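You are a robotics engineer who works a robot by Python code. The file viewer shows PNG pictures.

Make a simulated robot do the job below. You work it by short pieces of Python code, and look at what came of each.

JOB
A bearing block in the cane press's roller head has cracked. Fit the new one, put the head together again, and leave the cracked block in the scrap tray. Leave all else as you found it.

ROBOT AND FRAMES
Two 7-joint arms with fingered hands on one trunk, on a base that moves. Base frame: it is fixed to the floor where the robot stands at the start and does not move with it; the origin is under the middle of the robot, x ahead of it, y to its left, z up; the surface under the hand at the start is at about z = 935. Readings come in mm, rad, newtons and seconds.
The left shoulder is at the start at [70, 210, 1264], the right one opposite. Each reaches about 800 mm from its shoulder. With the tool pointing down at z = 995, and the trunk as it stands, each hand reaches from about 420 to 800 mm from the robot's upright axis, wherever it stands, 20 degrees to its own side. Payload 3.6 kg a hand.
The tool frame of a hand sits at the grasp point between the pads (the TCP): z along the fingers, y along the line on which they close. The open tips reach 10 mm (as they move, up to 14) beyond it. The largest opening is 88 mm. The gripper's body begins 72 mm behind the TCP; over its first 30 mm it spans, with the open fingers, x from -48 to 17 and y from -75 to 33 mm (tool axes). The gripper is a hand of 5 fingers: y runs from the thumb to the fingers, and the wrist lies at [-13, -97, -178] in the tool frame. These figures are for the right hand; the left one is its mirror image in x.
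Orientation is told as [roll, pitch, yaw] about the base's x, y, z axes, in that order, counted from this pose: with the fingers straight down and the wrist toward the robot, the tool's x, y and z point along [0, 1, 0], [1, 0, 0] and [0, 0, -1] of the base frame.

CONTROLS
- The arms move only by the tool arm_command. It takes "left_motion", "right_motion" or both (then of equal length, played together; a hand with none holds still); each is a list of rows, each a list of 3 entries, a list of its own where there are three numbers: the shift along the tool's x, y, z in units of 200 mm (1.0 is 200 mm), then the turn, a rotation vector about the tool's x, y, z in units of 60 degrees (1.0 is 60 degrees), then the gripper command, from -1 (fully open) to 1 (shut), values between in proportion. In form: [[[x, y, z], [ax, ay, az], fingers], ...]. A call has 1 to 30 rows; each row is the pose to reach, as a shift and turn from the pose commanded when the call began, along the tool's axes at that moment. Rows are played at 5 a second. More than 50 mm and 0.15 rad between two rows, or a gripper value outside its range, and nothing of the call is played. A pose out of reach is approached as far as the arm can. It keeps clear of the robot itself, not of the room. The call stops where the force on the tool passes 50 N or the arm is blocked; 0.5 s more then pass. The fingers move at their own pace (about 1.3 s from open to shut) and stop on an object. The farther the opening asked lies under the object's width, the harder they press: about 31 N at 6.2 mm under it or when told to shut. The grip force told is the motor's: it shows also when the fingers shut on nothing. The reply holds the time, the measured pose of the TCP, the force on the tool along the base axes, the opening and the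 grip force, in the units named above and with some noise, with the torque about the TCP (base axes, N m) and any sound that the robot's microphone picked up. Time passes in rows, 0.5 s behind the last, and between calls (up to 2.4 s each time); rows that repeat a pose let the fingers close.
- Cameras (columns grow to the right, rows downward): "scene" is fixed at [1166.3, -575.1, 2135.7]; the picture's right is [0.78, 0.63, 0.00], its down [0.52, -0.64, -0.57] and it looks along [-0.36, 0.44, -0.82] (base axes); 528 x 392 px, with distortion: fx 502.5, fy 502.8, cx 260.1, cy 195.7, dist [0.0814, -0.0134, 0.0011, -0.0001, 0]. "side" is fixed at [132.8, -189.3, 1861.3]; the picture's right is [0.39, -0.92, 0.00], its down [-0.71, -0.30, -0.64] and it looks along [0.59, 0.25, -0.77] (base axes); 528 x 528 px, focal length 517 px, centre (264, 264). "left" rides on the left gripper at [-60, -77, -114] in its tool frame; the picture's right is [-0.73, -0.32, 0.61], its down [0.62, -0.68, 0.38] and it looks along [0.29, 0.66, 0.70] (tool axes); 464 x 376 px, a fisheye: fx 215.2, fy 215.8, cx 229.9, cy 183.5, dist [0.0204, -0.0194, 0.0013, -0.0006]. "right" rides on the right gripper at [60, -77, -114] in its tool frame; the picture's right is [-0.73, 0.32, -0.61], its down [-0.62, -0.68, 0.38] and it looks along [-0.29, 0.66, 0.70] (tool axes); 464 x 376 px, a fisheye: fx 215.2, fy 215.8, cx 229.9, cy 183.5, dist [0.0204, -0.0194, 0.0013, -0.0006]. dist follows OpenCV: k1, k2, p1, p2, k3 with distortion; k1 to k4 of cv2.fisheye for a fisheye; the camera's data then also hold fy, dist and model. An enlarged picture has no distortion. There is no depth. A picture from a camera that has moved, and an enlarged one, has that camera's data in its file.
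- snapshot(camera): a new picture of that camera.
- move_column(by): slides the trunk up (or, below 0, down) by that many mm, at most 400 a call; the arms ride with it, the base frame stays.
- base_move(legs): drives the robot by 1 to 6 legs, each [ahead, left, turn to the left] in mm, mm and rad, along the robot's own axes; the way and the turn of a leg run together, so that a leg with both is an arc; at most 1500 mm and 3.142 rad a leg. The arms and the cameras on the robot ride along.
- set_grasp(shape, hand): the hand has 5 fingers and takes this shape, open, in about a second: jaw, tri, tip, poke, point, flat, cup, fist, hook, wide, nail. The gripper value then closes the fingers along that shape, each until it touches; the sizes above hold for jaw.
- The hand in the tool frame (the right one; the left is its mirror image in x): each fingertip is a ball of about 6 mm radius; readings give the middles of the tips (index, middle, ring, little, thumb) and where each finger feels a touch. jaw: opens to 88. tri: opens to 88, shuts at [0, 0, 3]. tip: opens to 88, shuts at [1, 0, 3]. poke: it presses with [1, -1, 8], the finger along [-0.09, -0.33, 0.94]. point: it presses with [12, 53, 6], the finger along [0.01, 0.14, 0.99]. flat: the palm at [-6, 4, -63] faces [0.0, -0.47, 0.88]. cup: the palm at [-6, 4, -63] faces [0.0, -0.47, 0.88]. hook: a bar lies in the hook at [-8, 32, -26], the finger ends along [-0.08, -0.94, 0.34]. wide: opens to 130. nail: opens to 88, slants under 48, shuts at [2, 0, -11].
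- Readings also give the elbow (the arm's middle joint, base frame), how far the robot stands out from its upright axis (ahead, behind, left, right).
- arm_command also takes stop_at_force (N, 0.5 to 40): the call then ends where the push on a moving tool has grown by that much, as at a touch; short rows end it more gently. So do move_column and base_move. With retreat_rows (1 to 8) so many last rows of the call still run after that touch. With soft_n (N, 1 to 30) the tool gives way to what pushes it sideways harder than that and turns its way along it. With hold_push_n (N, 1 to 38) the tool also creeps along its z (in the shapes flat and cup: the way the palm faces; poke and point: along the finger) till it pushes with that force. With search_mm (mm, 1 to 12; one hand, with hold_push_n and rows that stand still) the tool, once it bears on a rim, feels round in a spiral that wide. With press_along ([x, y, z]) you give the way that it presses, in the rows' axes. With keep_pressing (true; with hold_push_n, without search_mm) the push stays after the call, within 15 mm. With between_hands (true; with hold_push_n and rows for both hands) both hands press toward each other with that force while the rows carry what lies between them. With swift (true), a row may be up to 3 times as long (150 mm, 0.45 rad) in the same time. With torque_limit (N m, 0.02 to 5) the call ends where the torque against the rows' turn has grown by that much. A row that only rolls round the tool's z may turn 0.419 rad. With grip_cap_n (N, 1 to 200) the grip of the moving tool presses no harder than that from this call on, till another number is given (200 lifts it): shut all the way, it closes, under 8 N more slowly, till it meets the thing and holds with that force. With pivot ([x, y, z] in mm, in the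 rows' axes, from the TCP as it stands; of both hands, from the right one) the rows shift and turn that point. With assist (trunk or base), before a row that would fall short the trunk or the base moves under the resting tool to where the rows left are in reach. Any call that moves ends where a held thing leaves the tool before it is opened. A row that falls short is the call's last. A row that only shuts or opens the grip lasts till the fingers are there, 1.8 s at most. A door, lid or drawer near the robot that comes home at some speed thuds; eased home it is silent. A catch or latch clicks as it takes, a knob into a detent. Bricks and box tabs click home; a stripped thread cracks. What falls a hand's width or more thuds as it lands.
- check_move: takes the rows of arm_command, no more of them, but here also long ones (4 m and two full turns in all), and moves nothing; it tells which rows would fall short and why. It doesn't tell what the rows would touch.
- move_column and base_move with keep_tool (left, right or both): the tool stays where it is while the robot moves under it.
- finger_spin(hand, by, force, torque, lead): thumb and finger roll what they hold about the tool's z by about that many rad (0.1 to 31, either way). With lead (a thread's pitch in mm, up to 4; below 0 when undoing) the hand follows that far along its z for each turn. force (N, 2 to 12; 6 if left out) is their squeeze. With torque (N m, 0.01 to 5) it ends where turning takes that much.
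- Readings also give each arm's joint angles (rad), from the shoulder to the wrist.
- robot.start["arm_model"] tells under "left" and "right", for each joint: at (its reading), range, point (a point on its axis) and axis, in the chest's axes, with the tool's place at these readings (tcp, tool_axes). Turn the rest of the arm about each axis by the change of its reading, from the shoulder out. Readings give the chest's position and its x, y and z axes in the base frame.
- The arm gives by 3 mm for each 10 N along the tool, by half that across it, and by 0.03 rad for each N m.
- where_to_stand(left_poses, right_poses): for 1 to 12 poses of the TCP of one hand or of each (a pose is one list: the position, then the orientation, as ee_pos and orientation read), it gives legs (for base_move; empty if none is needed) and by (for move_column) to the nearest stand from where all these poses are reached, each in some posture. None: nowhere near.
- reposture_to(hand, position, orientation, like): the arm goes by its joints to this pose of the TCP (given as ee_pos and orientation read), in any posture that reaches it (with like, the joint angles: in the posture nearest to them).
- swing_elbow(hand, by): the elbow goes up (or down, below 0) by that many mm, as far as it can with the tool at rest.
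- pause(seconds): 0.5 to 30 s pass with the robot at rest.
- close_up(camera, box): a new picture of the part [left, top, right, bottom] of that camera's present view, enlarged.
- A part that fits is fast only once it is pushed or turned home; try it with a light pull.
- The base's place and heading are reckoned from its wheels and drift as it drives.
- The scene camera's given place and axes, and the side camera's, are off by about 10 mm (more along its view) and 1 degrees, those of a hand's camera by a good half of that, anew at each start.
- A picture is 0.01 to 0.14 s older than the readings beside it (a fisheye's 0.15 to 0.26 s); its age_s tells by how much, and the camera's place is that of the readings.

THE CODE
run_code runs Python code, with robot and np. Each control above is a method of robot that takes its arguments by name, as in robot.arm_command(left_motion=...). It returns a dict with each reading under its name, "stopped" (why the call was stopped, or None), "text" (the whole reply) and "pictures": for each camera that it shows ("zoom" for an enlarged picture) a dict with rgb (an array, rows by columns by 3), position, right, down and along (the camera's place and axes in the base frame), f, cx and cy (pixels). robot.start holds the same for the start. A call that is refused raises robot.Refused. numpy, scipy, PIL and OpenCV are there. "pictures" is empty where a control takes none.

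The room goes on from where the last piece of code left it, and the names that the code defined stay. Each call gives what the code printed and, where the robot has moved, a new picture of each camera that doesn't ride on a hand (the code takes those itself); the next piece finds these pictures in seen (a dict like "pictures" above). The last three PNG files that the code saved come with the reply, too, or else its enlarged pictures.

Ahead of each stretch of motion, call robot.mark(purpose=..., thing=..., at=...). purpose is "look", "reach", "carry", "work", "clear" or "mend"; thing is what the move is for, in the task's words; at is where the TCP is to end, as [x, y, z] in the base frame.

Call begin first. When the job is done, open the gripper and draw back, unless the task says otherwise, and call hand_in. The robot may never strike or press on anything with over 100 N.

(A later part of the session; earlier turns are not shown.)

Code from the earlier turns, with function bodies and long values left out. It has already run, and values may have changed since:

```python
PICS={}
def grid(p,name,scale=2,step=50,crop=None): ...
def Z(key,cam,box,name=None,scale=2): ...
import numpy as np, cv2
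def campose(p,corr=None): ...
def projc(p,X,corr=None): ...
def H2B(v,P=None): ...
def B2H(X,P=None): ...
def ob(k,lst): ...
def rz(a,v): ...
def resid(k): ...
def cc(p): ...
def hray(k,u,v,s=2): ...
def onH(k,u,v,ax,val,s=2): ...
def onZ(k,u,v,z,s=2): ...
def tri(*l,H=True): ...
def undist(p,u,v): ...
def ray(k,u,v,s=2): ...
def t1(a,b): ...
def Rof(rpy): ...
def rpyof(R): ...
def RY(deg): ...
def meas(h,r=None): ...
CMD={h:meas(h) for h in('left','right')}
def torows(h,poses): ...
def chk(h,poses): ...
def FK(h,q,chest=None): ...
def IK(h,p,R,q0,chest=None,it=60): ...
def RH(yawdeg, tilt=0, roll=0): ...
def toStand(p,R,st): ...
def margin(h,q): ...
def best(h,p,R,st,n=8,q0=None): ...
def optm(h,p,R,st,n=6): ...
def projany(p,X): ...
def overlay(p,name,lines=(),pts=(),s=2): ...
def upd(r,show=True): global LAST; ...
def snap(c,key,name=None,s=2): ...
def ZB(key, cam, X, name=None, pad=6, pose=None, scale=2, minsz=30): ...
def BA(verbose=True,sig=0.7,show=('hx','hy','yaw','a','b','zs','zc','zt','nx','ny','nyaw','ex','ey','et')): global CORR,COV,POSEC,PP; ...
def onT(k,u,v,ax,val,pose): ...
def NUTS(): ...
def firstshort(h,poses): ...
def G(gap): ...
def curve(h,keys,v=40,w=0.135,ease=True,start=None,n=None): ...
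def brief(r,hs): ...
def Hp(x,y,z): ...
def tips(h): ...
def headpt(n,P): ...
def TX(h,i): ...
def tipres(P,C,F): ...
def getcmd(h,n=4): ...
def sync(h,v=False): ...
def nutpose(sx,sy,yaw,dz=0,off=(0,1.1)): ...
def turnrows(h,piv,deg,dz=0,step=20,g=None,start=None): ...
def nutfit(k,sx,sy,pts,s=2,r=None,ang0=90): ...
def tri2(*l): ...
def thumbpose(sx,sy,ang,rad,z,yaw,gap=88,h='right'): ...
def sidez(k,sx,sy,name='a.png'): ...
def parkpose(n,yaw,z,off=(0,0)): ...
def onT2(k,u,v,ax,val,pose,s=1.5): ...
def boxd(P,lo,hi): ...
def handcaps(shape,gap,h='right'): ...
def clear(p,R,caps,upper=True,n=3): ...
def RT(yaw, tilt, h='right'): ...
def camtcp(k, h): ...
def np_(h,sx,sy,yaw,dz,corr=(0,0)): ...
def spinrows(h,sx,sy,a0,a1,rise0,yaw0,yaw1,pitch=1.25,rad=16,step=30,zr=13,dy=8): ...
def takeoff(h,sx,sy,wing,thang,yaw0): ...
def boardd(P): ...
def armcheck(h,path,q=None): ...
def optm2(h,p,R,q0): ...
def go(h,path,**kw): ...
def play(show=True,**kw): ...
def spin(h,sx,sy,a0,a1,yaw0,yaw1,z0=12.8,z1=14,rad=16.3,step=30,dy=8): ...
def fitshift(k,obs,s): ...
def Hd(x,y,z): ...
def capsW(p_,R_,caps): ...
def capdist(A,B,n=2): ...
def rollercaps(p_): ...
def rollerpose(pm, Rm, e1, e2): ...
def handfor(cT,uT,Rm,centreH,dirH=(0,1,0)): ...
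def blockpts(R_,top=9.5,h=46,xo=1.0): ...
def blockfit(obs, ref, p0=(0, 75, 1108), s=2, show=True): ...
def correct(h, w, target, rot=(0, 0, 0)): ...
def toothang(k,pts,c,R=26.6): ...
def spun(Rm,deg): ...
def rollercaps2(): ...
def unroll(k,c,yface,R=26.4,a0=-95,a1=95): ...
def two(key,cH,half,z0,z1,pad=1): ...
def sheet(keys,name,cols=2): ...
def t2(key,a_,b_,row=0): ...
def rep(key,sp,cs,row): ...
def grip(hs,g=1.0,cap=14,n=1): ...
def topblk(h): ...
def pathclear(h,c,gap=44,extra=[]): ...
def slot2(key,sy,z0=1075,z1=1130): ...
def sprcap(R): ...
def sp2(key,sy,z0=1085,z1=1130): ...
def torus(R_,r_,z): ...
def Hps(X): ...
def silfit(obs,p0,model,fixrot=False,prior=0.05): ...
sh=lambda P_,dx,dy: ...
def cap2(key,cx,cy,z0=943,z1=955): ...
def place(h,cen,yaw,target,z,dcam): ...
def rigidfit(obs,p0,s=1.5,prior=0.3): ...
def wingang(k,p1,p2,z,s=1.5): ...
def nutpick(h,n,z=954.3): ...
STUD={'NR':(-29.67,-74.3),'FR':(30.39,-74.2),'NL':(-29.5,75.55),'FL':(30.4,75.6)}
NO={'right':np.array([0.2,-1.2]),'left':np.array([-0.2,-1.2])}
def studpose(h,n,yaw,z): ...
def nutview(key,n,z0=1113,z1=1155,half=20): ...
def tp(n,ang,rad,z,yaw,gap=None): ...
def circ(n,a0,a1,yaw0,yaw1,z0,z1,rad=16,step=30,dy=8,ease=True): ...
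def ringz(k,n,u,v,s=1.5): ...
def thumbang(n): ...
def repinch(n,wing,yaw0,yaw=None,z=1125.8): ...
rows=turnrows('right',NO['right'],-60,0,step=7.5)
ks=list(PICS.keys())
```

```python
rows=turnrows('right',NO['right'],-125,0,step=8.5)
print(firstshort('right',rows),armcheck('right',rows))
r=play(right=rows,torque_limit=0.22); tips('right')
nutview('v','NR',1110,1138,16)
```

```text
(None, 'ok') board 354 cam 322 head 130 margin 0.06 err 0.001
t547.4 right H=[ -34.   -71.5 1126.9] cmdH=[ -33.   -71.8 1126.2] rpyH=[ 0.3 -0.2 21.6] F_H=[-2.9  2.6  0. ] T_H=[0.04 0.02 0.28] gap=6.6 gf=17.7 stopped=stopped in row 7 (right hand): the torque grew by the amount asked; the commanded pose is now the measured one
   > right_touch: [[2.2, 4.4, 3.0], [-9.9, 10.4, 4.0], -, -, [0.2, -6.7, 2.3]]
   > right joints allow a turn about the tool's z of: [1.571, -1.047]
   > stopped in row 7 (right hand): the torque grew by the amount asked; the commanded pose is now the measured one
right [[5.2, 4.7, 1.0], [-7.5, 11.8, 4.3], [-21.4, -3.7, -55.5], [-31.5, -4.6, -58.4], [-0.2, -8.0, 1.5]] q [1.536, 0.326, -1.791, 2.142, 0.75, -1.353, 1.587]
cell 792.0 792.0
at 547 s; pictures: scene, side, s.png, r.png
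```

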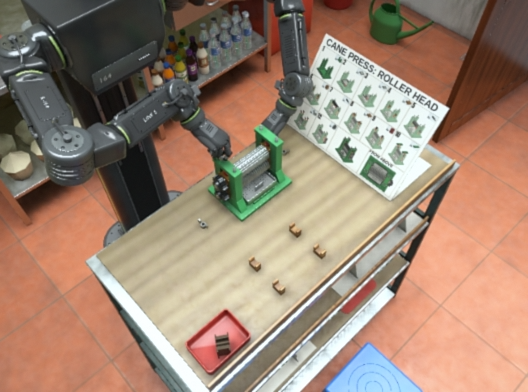

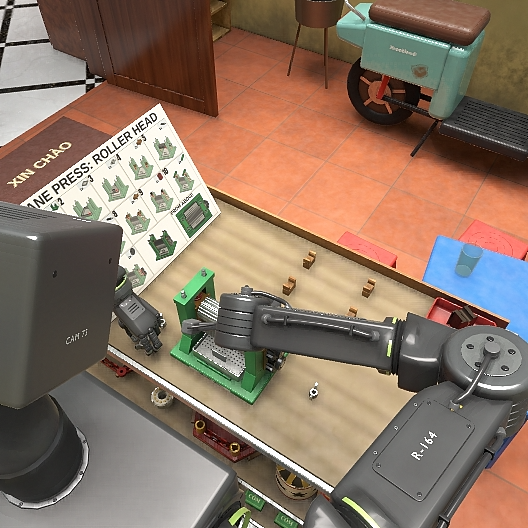

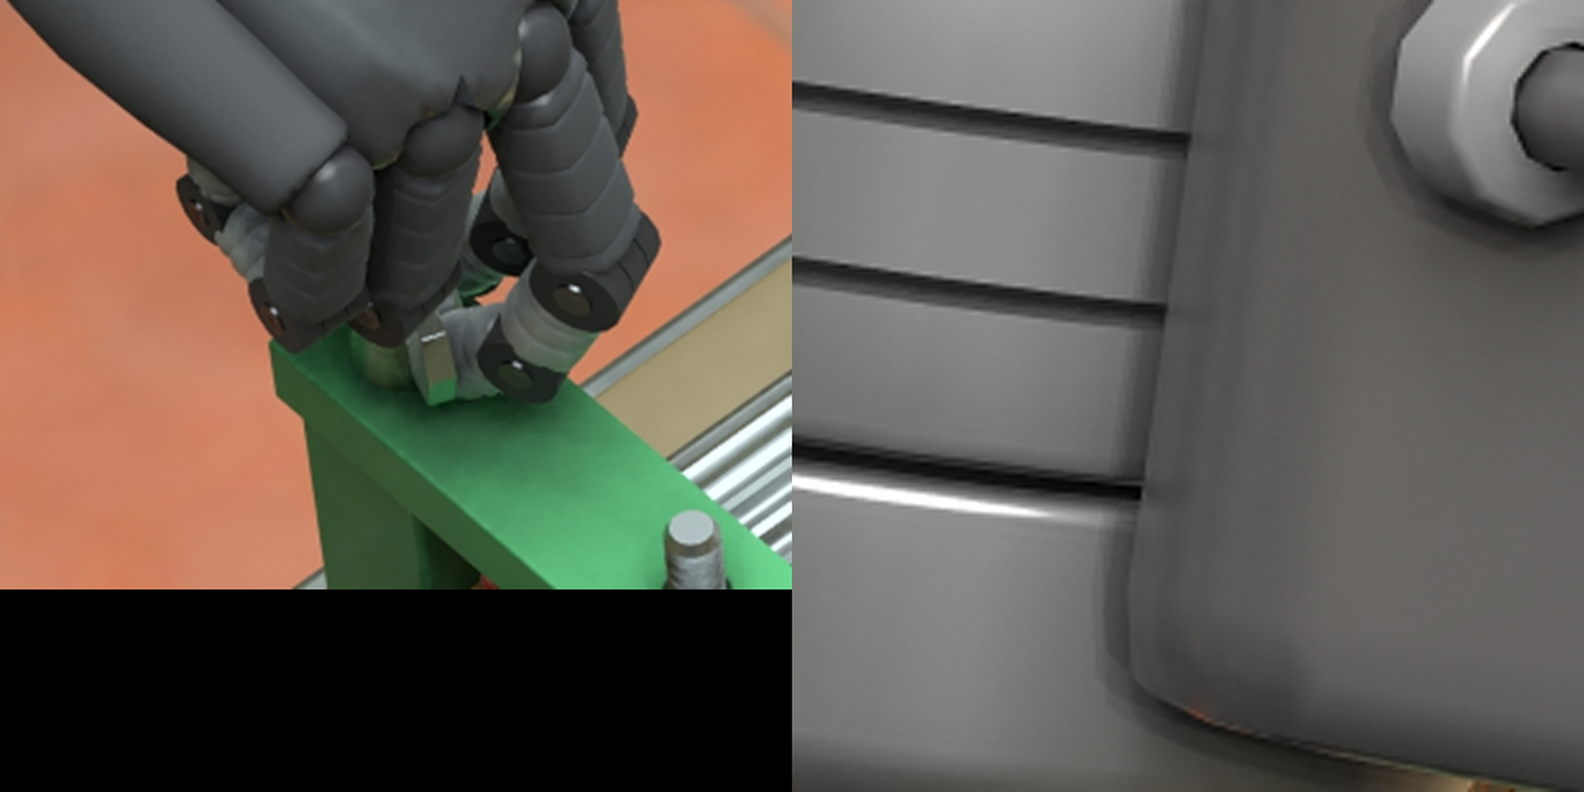

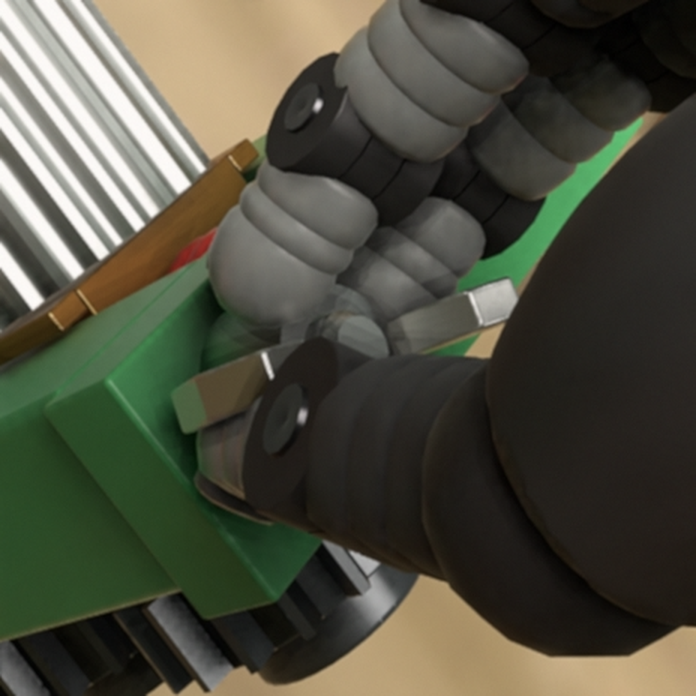

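```python
def wingz(key,n,cam='scene'):
    snap(cam,cam); return ZB(key,cam,[Hp(STUD[n][0]+x,STUD[n][1]+y,z) for x in(-16,16) for y in(-16,16) for z in(1113,1135)],None,pad=0,minsz=16)
wingz('w1','NR')
rows=turnrows('right',NO['right'],-12,0,step=3)
r=play(right=rows,torque_limit=0.13); tips('right')
wingz('w2','NR'); sheet(['w1','w2'],'s.png')
```

```text
t549.1 right H=[ -34.1  -69.2 1127.3] cmdH=[ -32.9  -71.6 1126.2] rpyH=[ 0.7 -0.2  9.7] F_H=[-1.7  5.1  0.4] T_H=[ 0.07 -0.04  0.4 ] gap=5.4 gf=18.0 stopped=None
   > right_touch: [[2.5, 4.3, 2.6], [-9.2, 11.9, 3.8], -, -, [-0.8, -6.0, 1.8]]
   > right joints allow a turn about the tool's z of: [1.396, -1.047]
right [[5.7, 3.1, 2.6], [-7.2, 13.6, 3.8], [-21.4, -3.7, -55.5], [-31.5, -4.6, -58.4], [-2.1, -8.1, 1.4]] q [1.632, 0.237, -1.873, 2.117, 0.817, -1.426, 1.859]
cell 792.0 589.5
at 549 s; pictures: scene, side, s.png
```

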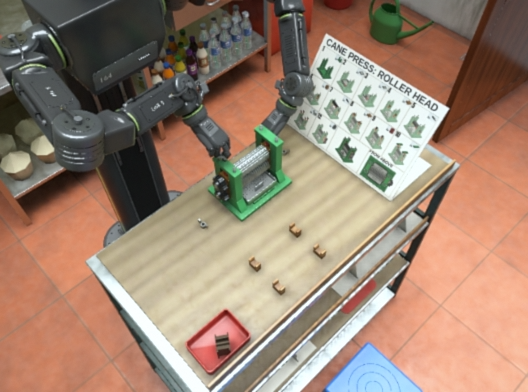

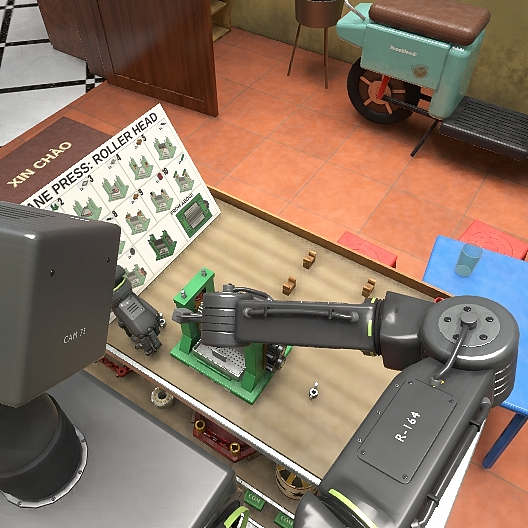

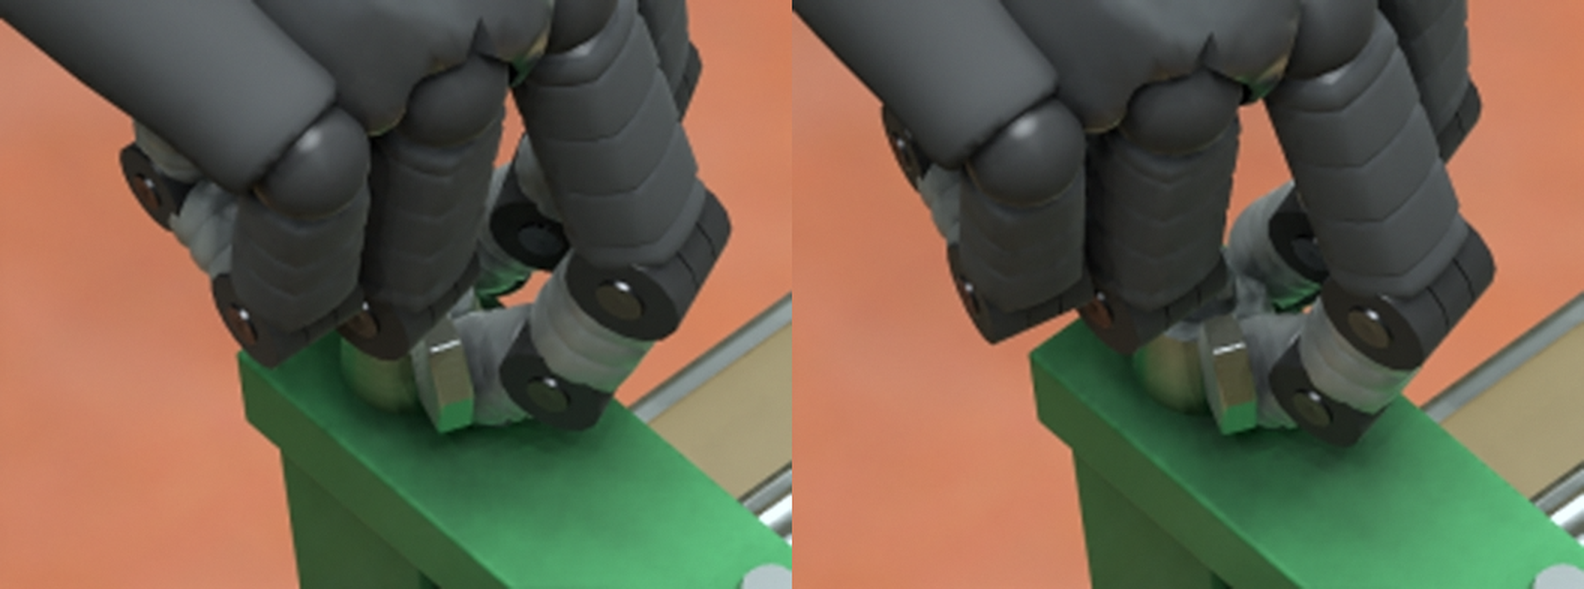

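```python
sync('right',True); sync('left',True)
robot.mark(purpose='clear',thing='wing nut (near right)',at=[float(x) for x in CMD['right'][0]+[0,0,35]])
gL=CMD['left'][0]*[1,1,0]+[0,0,953.4]
r=play(left=[(gL,CMD['left'][1],G(22))],right=[(CMD['right'][0],CMD['right'][1],G(34))],grip_cap_n=200)
robot.mark(purpose='reach',thing='wing nut (near left)',at=[float(x) for x in gL])
r=grip(['left'],1.0,10); tips('left'); tips('right')
for c in ('scene','side'): snap(c,c)
wingz('w2','NR'); two('nNL',(-85,162),16,943,968); sheet(['w2','nNL_si'],'s.png')
ZB('kL_h','left',[Hp(-85+x,162+y,z) for x in(-22,22) for y in(-18,18) for z in(943,968)],'r.png',scale=1.5)
```

```text
sync right cmd-est [ -32.8  -71.4 1126.3] mine [ -32.9  -71.6 1126.2] meas [ -34.1  -69.2 1127.3]
sync left cmd-est [-87.  162.1 954.7] mine [-86.  162.3 954. ] meas [-86.8 162.4 955.3]
t550.3 left H=[-86.4 162.7 953.7] cmdH=[-87.  162.1 953.4] rpyH=[  0.1   0.2 -94.8] F_H=[ 0.2 -1.  -0.1] T_H=[ 0.01  0.01 -0.01] gap=21.2 gf=0.0 stopped=None
t550.3 right H=[ -33.3  -69.9 1125.8] cmdH=[ -32.8  -71.4 1126.3] rpyH=[ 0.6 -0.1  9.8] F_H=[-1.4  1.6  0.4] T_H=[-0.03 -0.    0.01] gap=11.5 gf=0.1 stopped=None
   > left_touch: [[-4.2, 8.8, 2.7], [4.5, 10.1, 1.9], -, -, [-0.6, -4.6, 1.2]]
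   > right_touch: [[1.8, 6.0, 1.7], [-10.0, 13.6, 3.7], -, -, [-0.1, -8.0, 3.1]]
   > left joints allow a turn about the tool's z of: [2.793, -0.524]
   > right joints allow a turn about the tool's z of: [1.396, -1.047]
t551.8 left H=[-86.4 162.6 953.8] cmdH=[-87.  162.1 953.4] rpyH=[  0.1   0.2 -94.8] F_H=[-0.4 -0.9  0.3] T_H=[-0.01 -0.01  0.  ] gap=14.5 gf=10.1 stopped=None
   > left_mean force: [0.04, -0.06, -0.08]
   > left_touch: [[-5.0, 8.0, 3.2], [5.1, 8.8, 4.7], -, -, [0.2, -4.6, 1.8]]
   > right_mean force: [0.03, -0.25, 0.06]
   > left joints allow a turn about the tool's z of: [2.793, -0.524]
left [[-6.5, 10.8, 2.7], [6.6, 11.6, 2.9], [20.7, -6.4, -51.8], [29.9, -6.2, -56.5], [-1.0, -9.3, 1.2]] q [1.052, 1.257, -1.758, 1.761, 2.063, -0.763, -1.585]
right [[6.8, 22.9, 2.9], [-8.0, 23.7, 2.7], [-20.7, -5.8, -47.6], [-30.3, -6.0, -51.9], [0.5, -23.3, 1.8]] q [1.632, 0.234, -1.873, 2.117, 0.819, -1.429, 1.859]
cell 792.0 792.0
at 552 s; pictures: scene, side, s.png, r.png
```

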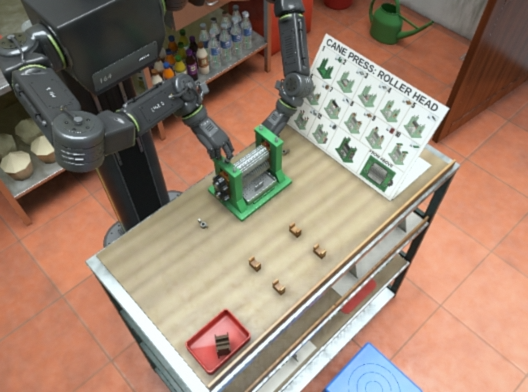

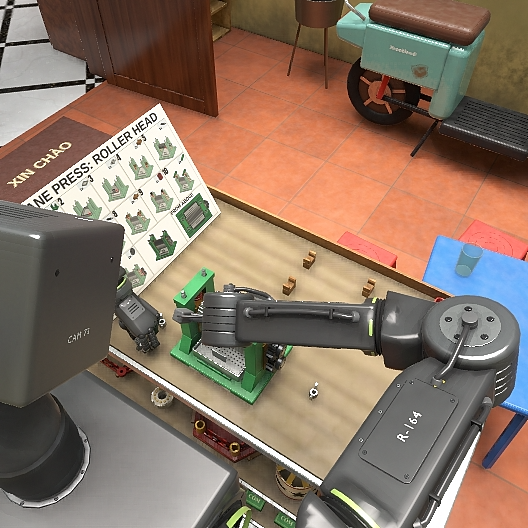

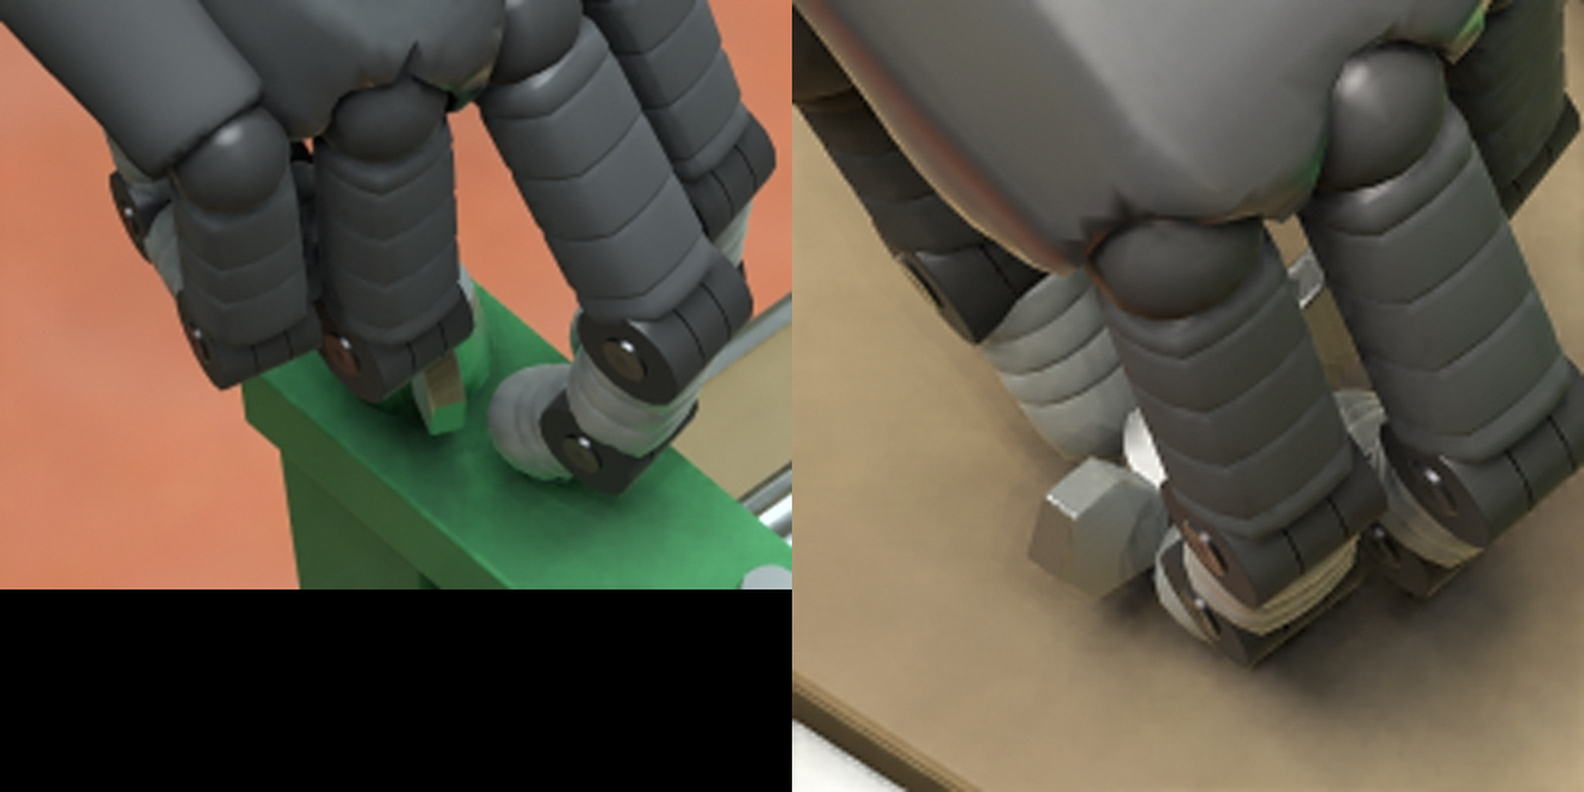

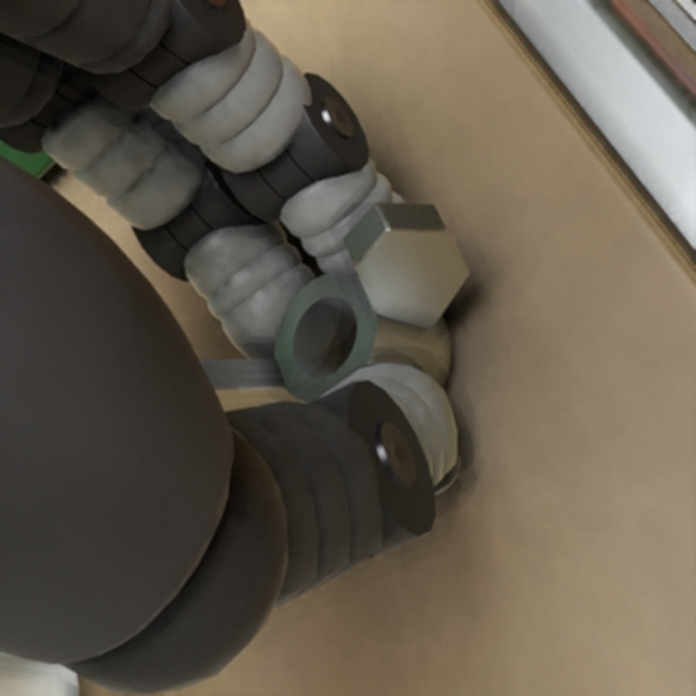

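```python
gR,RnR=nutpick('right','FR',953.5)
pR0,RR0=CMD['right']; pL0,RL0=CMD['left']
kr=[(pR0+[0,0,20],RH(14),G(34),15),(Hp(-22,-105,1158),RH(36),G(34)),(Hp(-2,-165,1125),RH(66),G(34)),(gR+[0,0,70],RH(92),G(34)),(gR+[0,0,14],RnR,G(32),30),(gR,RnR,G(32),8)]
cr=curve('right',kr); N=len(cr)
pc=pathclear('right',cr,34); print(N,pc,armcheck('right',cr),firstshort('right',cr))
gL=pL0+Hd(0,-0.8,-0.7)
cl=[(pL0,RL0,G(30))]*4+[(gL,RL0,G(30))]*(N-4)
assert min(x[1] for x in pc[1:-3])>8 and firstshort('right',cr)[0] is None
robot.mark(purpose='reach',thing='wing nuts (far right, near left)',at=[float(x) for x in gR])
r=play(left=cl,right=cr,grip_cap_n=200)
r=grip(['left'],1.0,10); tips('left'); tips('right')
for c in ('scene','side'): snap(c,c)
wingz('w1','NR'); wingz('w2','NR','side'); two('nNL',(-85,162),16,943,968); two('nFR',(10,-183),16,943,968); sheet(['w1','w2','nNL_si','nFR_si'],'s.png')
ZB('kL_h','left',[Hp(-85+x,162+y,z) for x in(-22,22) for y in(-18,18) for z in(943,968)],'r.png',scale=1.5)
```

```text
17 [('mid-stud', 11.8), ('mid-stud', 18.3), ('index-stud', 22.5), ('index-stud', 24.9), ('index-stud', 28.9), ('index-stud', 33.8), ('index-stud', 42.0), ('index-gear', 45.1), ('index-gear', 39.8), ('index-gear', 33.7), ('mid-gear', 29.7), ('mid-gear', 28.8), ('mid-gear', 29.2), ('index-table', 27.6), ('index-table', 10.3), ('index-table', 1.8), ('index-table', 0.5)] board 450 cam 381 head 114 margin 0.05 err 0.001 (None, 'ok')
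t555.9 left H=[-84.6 160.5 953.7] cmdH=[-87.  161.3 952.7] rpyH=[ -0.1   0.1 -94.7] F_H=[ 0.4 -0.4  2.7] T_H=[-0.04  0.03  0.03] gap=30.7 gf=0.0 stopped=None
t555.9 right H=[   7.  -188.   953.8] cmdH=[   7.8 -184.8  953.5] rpyH=[-0.1  0.5 97.5] F_H=[-0.5 -0.3  0.2] T_H=[-0.01  0.01  0.03] gap=32.9 gf=0.0 stopped=None
   > left_touch: [[-9.4, 22.3, 10.0], -, -, -, [-2.6, -24.3, 10.1]]
   > left joints allow a turn about the tool's z of: [2.793, -0.524]
   > right joints allow a turn about the tool's z of: [0.175, -2.094]
t556.8 left H=[-84.9 160.3 953.8] cmdH=[-87.  161.3 952.7] rpyH=[ -0.1   0.2 -94.7] F_H=[-0.9  1.4  4.1] T_H=[ 0.1   0.06 -0.02] gap=12.9 gf=0.1 stopped=None
   > left_mean force: [-0.17, -0.6, 2.9]
   > left_touch: [-, -, -, -, [-1.7, -16.2, 10.0]]
   > right_mean force: [0.17, 0.05, -0.19]
   > left joints allow a turn about the tool's z of: [2.793, -0.524]
left [[-8.6, 9.7, 3.1], [6.5, 11.4, 2.7], [20.4, -6.0, -46.3], [30.5, -6.3, -51.8], [-0.7, -12.8, 3.0]] q [1.054, 1.258, -1.758, 1.765, 2.061, -0.764, -1.581]
right [[7.1, 22.2, 2.4], [-7.6, 21.2, 3.5], [-20.7, -5.8, -47.6], [-30.3, -6.0, -51.9], [0.1, -22.7, 2.0]] q [1.286, 0.586, -1.948, 1.52, 2.004, -0.616, -1.138]
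cell 792.0 792.0
at 557 s; pictures: scene, side, s.png, r.png
```

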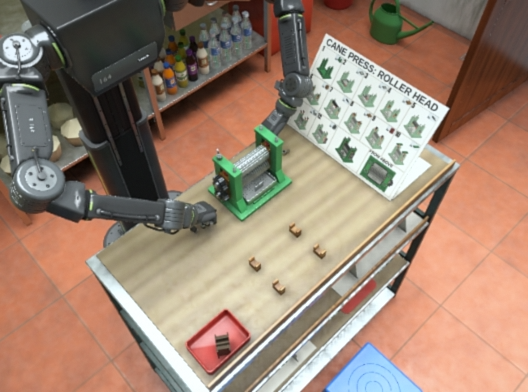

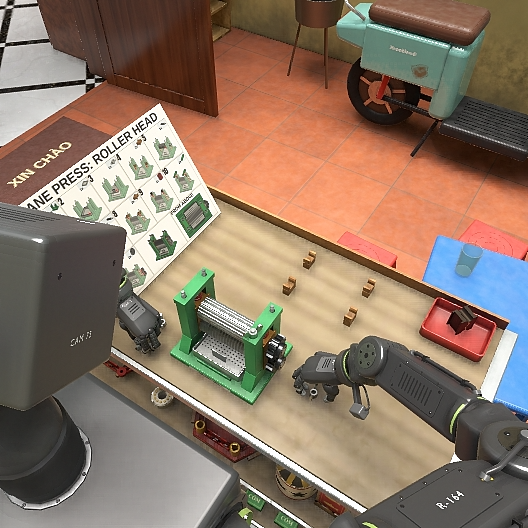

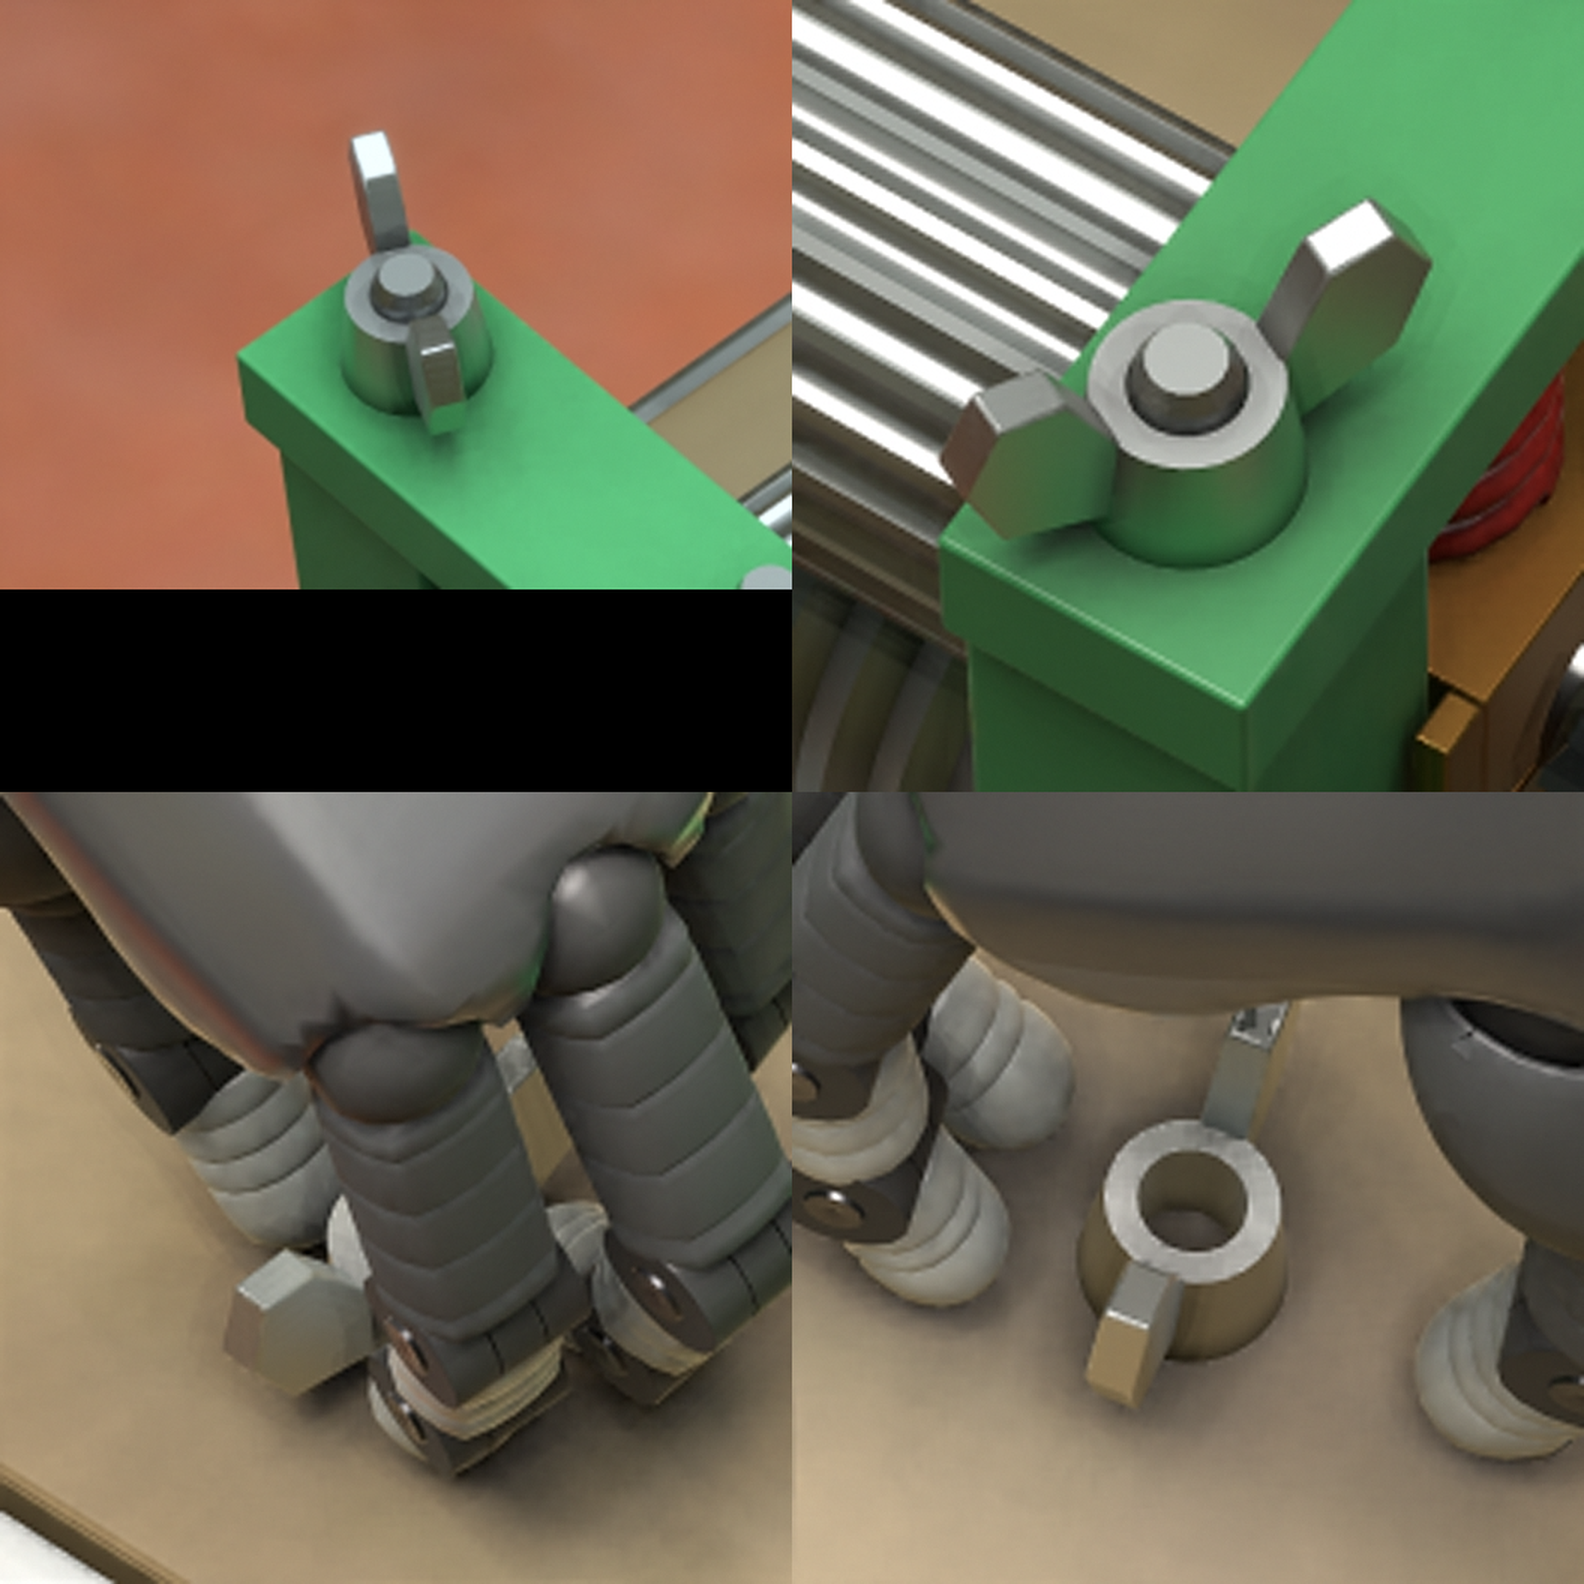

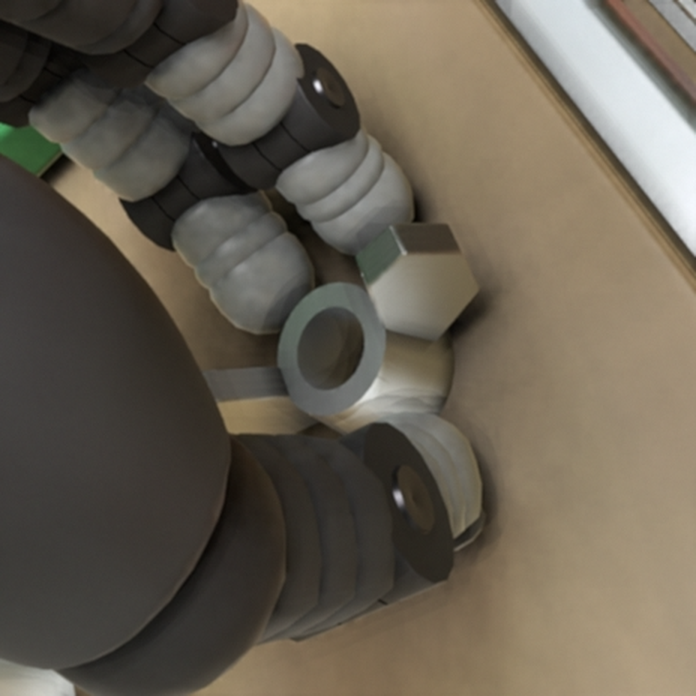

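```python
r=robot.snapshot(camera='left'); print(r['text'][:1500])
if 'left_ee_pos' in r: upd(r,False)
ZB('kL_h','left',[Hp(-85+x,162+y,z) for x in(-22,22) for y in(-18,18) for z in(943,968)],'r.png',scale=1.5)
ZB('kR_h','right',[Hp(10+x,-183+y,z) for x in(-22,22) for y in(-25,25) for z in(943,968)],'l.png',scale=1.5)
sync('right',True); sync('left',True)
```

```text
taken
sync right cmd-est [   7.3 -186.8  954.3] mine [   7.8 -184.8  953.5] meas [   5.5 -187.2  954.9]
sync left cmd-est [-85.8 161.  952.7] mine [-87.  161.3 952.7] meas [-84.9 160.3 953.8]
at 557 s; pictures: scene, side, r.png, l.png
```

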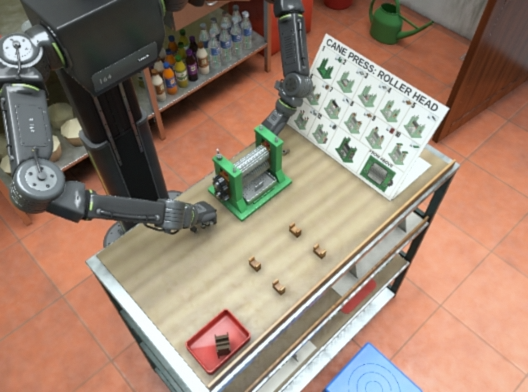

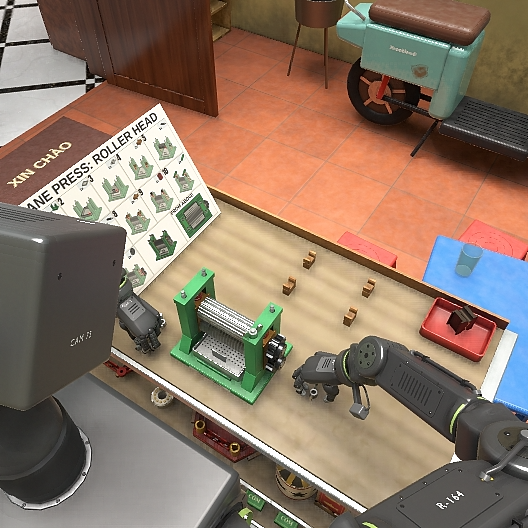

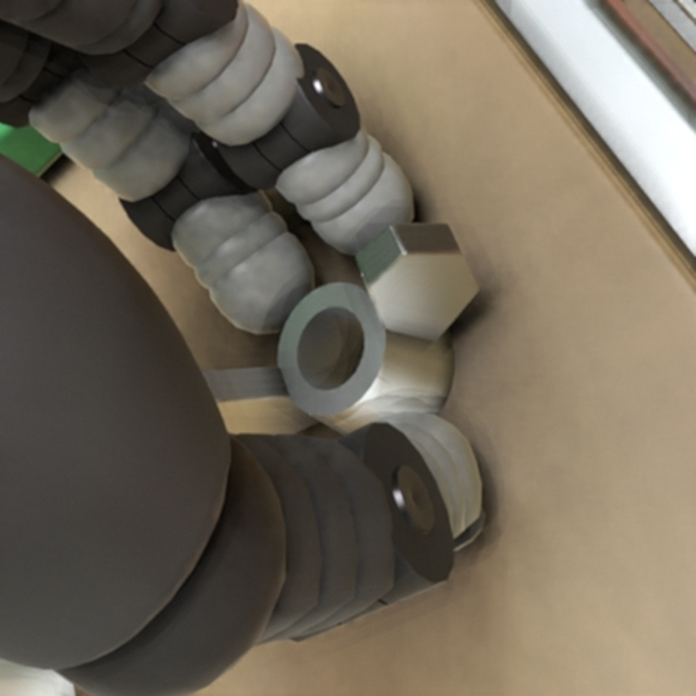

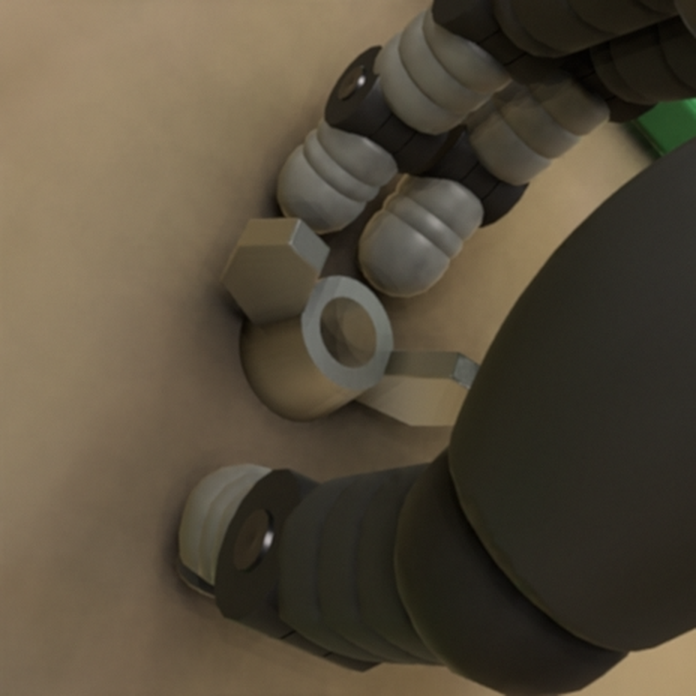

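```python
gR2=gR+Hd(0.3,0.3,0)
r=play(left=[(*CMD['left'],1.0)]*3,right=[(gR2,RnR,G(32))]*3,grip_cap_n=10); tips('left')
ZB('kL_h','left',[Hp(-85+x,162+y,z) for x in(-22,22) for y in(-18,18) for z in(943,968)],'r.png',scale=1.5)
```

```text
t558.0 left H=[-85.2 160.9 953.6] cmdH=[-85.8 161.  952.7] rpyH=[  0.1   0.2 -94.8] F_H=[-1.   1.   2.3] T_H=[-0.02 -0.02  0.01] gap=9.5 gf=10.2 stopped=None
t558.0 right H=[   6.4 -186.5  953.5] cmdH=[   8.1 -184.5  953.5] rpyH=[ 0.2  0.6 98.1] F_H=[ 0.6 -0.2  0.5] T_H=[0.   0.   0.01] gap=32.9 gf=0.0 stopped=None
   > left_mean force: [-0.2, 0.79, 2.18]
   > left_touch: [[-3.9, 4.1, 3.0], [5.0, 7.1, 6.4], -, -, [0.6, -5.5, 2.8]]
   > right_mean force: [-0.19, 0.13, 0.36]
   > left joints allow a turn about the tool's z of: [2.793, -0.524]
   > right joints allow a turn about the tool's z of: [0.349, -2.094]
left [[-8.9, 6.8, 3.3], [8.8, 11.1, 3.4], [20.4, -5.4, -52.5], [29.4, -7.2, -57.2], [-0.7, -10.2, 1.6]] q [1.054, 1.258, -1.758, 1.765, 2.061, -0.763, -1.581]
at 558 s; pictures: scene, side, r.png
```

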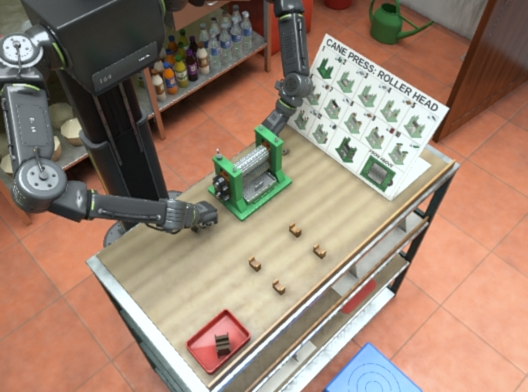

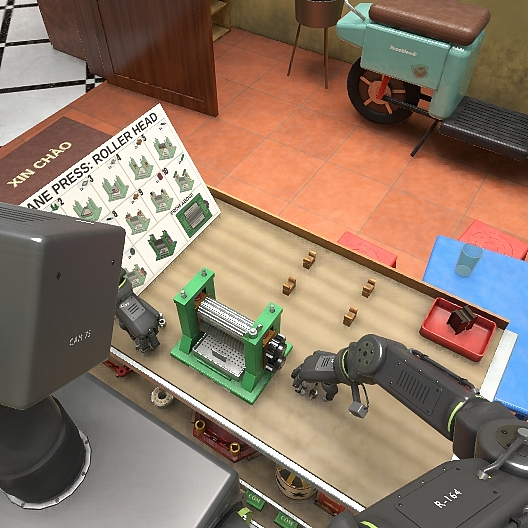

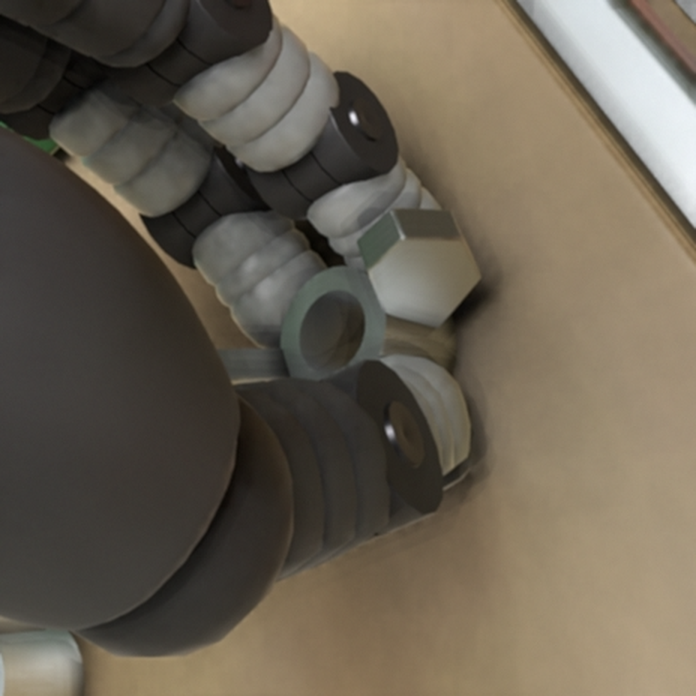

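```python
NO['left']=np.array([1.0,0.9])
pL0,RL0=CMD['left']; Y0=-5
hL,RhL=studpose('left','NL',Y0,1142)
kl=[(pL0+[0,0,20],None,1.0,9),(Hp(-72,155,1050),RH(-74),1.0),(Hp(-44,118,1145),RH(-36),1.0),(hL+Hd(-1,4,12),RH(-12),1.0,30),(hL,RhL,1.0,12)]
cl=curve('left',kl)
full=cl+[(*studpose('left','NL',y_,1130),1.0) for y_ in range(Y0,-146,-10)]
print(len(cl),pathclear('left',cl,8)); print(armcheck('left',cl),armcheck('left',full),firstshort('left',cl),firstshort('left',full[:30]))
```

```text
18 [('index-table', 0.6), ('index-table', 7.2), ('index-table', 17.4), ('index-table', 33.5), ('mid-post', 42.8), ('mid-post', 37.7), ('mid-post', 34.2), ('mid-post', 31.1), ('index2-post', 33.4), ('index2-post', 34.1), ('index2-stud', 31.4), ('index-stud', 28.9), ('index-stud', 22.9), ('index-stud', 16.6), ('index-stud', 14.9), ('index-stud', 16.9), ('index-stud', 13.1), ('thumb-stud', 7.7)]
board 46 cam 57 head 120 margin 0.05 err 0.001 board 46 cam 57 head 120 margin 0.05 err 0.001 (None, 'ok') (None, 'ok')
at 558 s; pictures: scene, side
```

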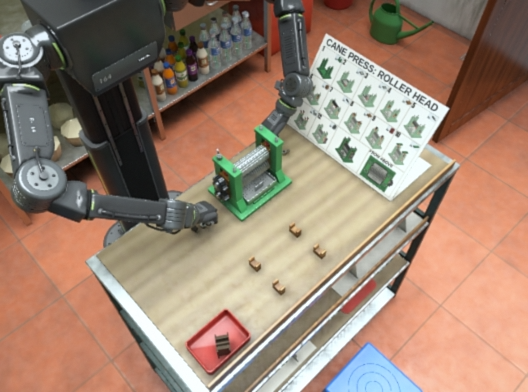

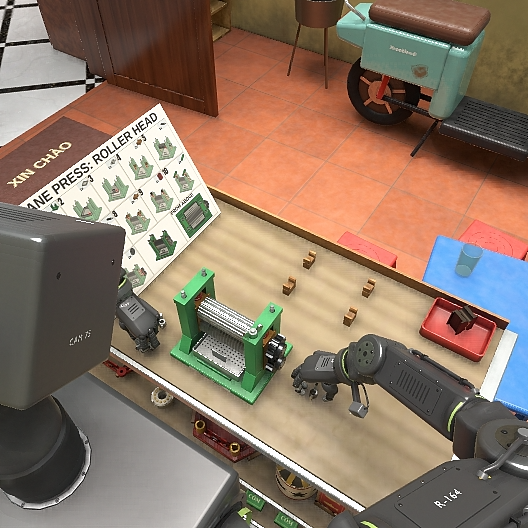

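```python
robot.mark(purpose='carry',thing='wing nut (near left)',at=[float(x) for x in hL-[0,0,13]])
r=play(left=cl); tips('left'); sync('left',True)
nutview('v','NL')
```

```text
t562.3 left H=[ -31.4   72.5 1142. ] cmdH=[ -30.8   73.7 1142. ] rpyH=[ 0.1 -0.3 -5.1] F_H=[ 0.4 -0.4  0.1] T_H=[-0.    0.01  0.03] gap=8.5 gf=10.0 stopped=None
   > left_touch: [[-4.1, 4.4, 3.4], [4.9, 7.3, 4.1], -, -, [0.1, -6.6, 3.1]]
   > right_touch: [[11.1, 22.6, 10.3], -, -, -, -]
   > left joints allow a turn about the tool's z of: [3.316, -0.175]
left [[-6.6, 6.9, 3.5], [8.2, 10.0, 3.1], [20.5, -4.1, -54.2], [30.9, -4.8, -58.8], [-1.2, -10.2, 2.3]] q [1.302, 1.206, -1.548, 2.473, 0.705, -1.292, 1.3]
sync left cmd-est [ -31.2   73.6 1142.4] mine [ -30.8   73.7 1142. ] meas [ -31.4   72.5 1142. ]
cell 792.0 792.0
at 562 s; pictures: scene, side, s.png, r.png
```

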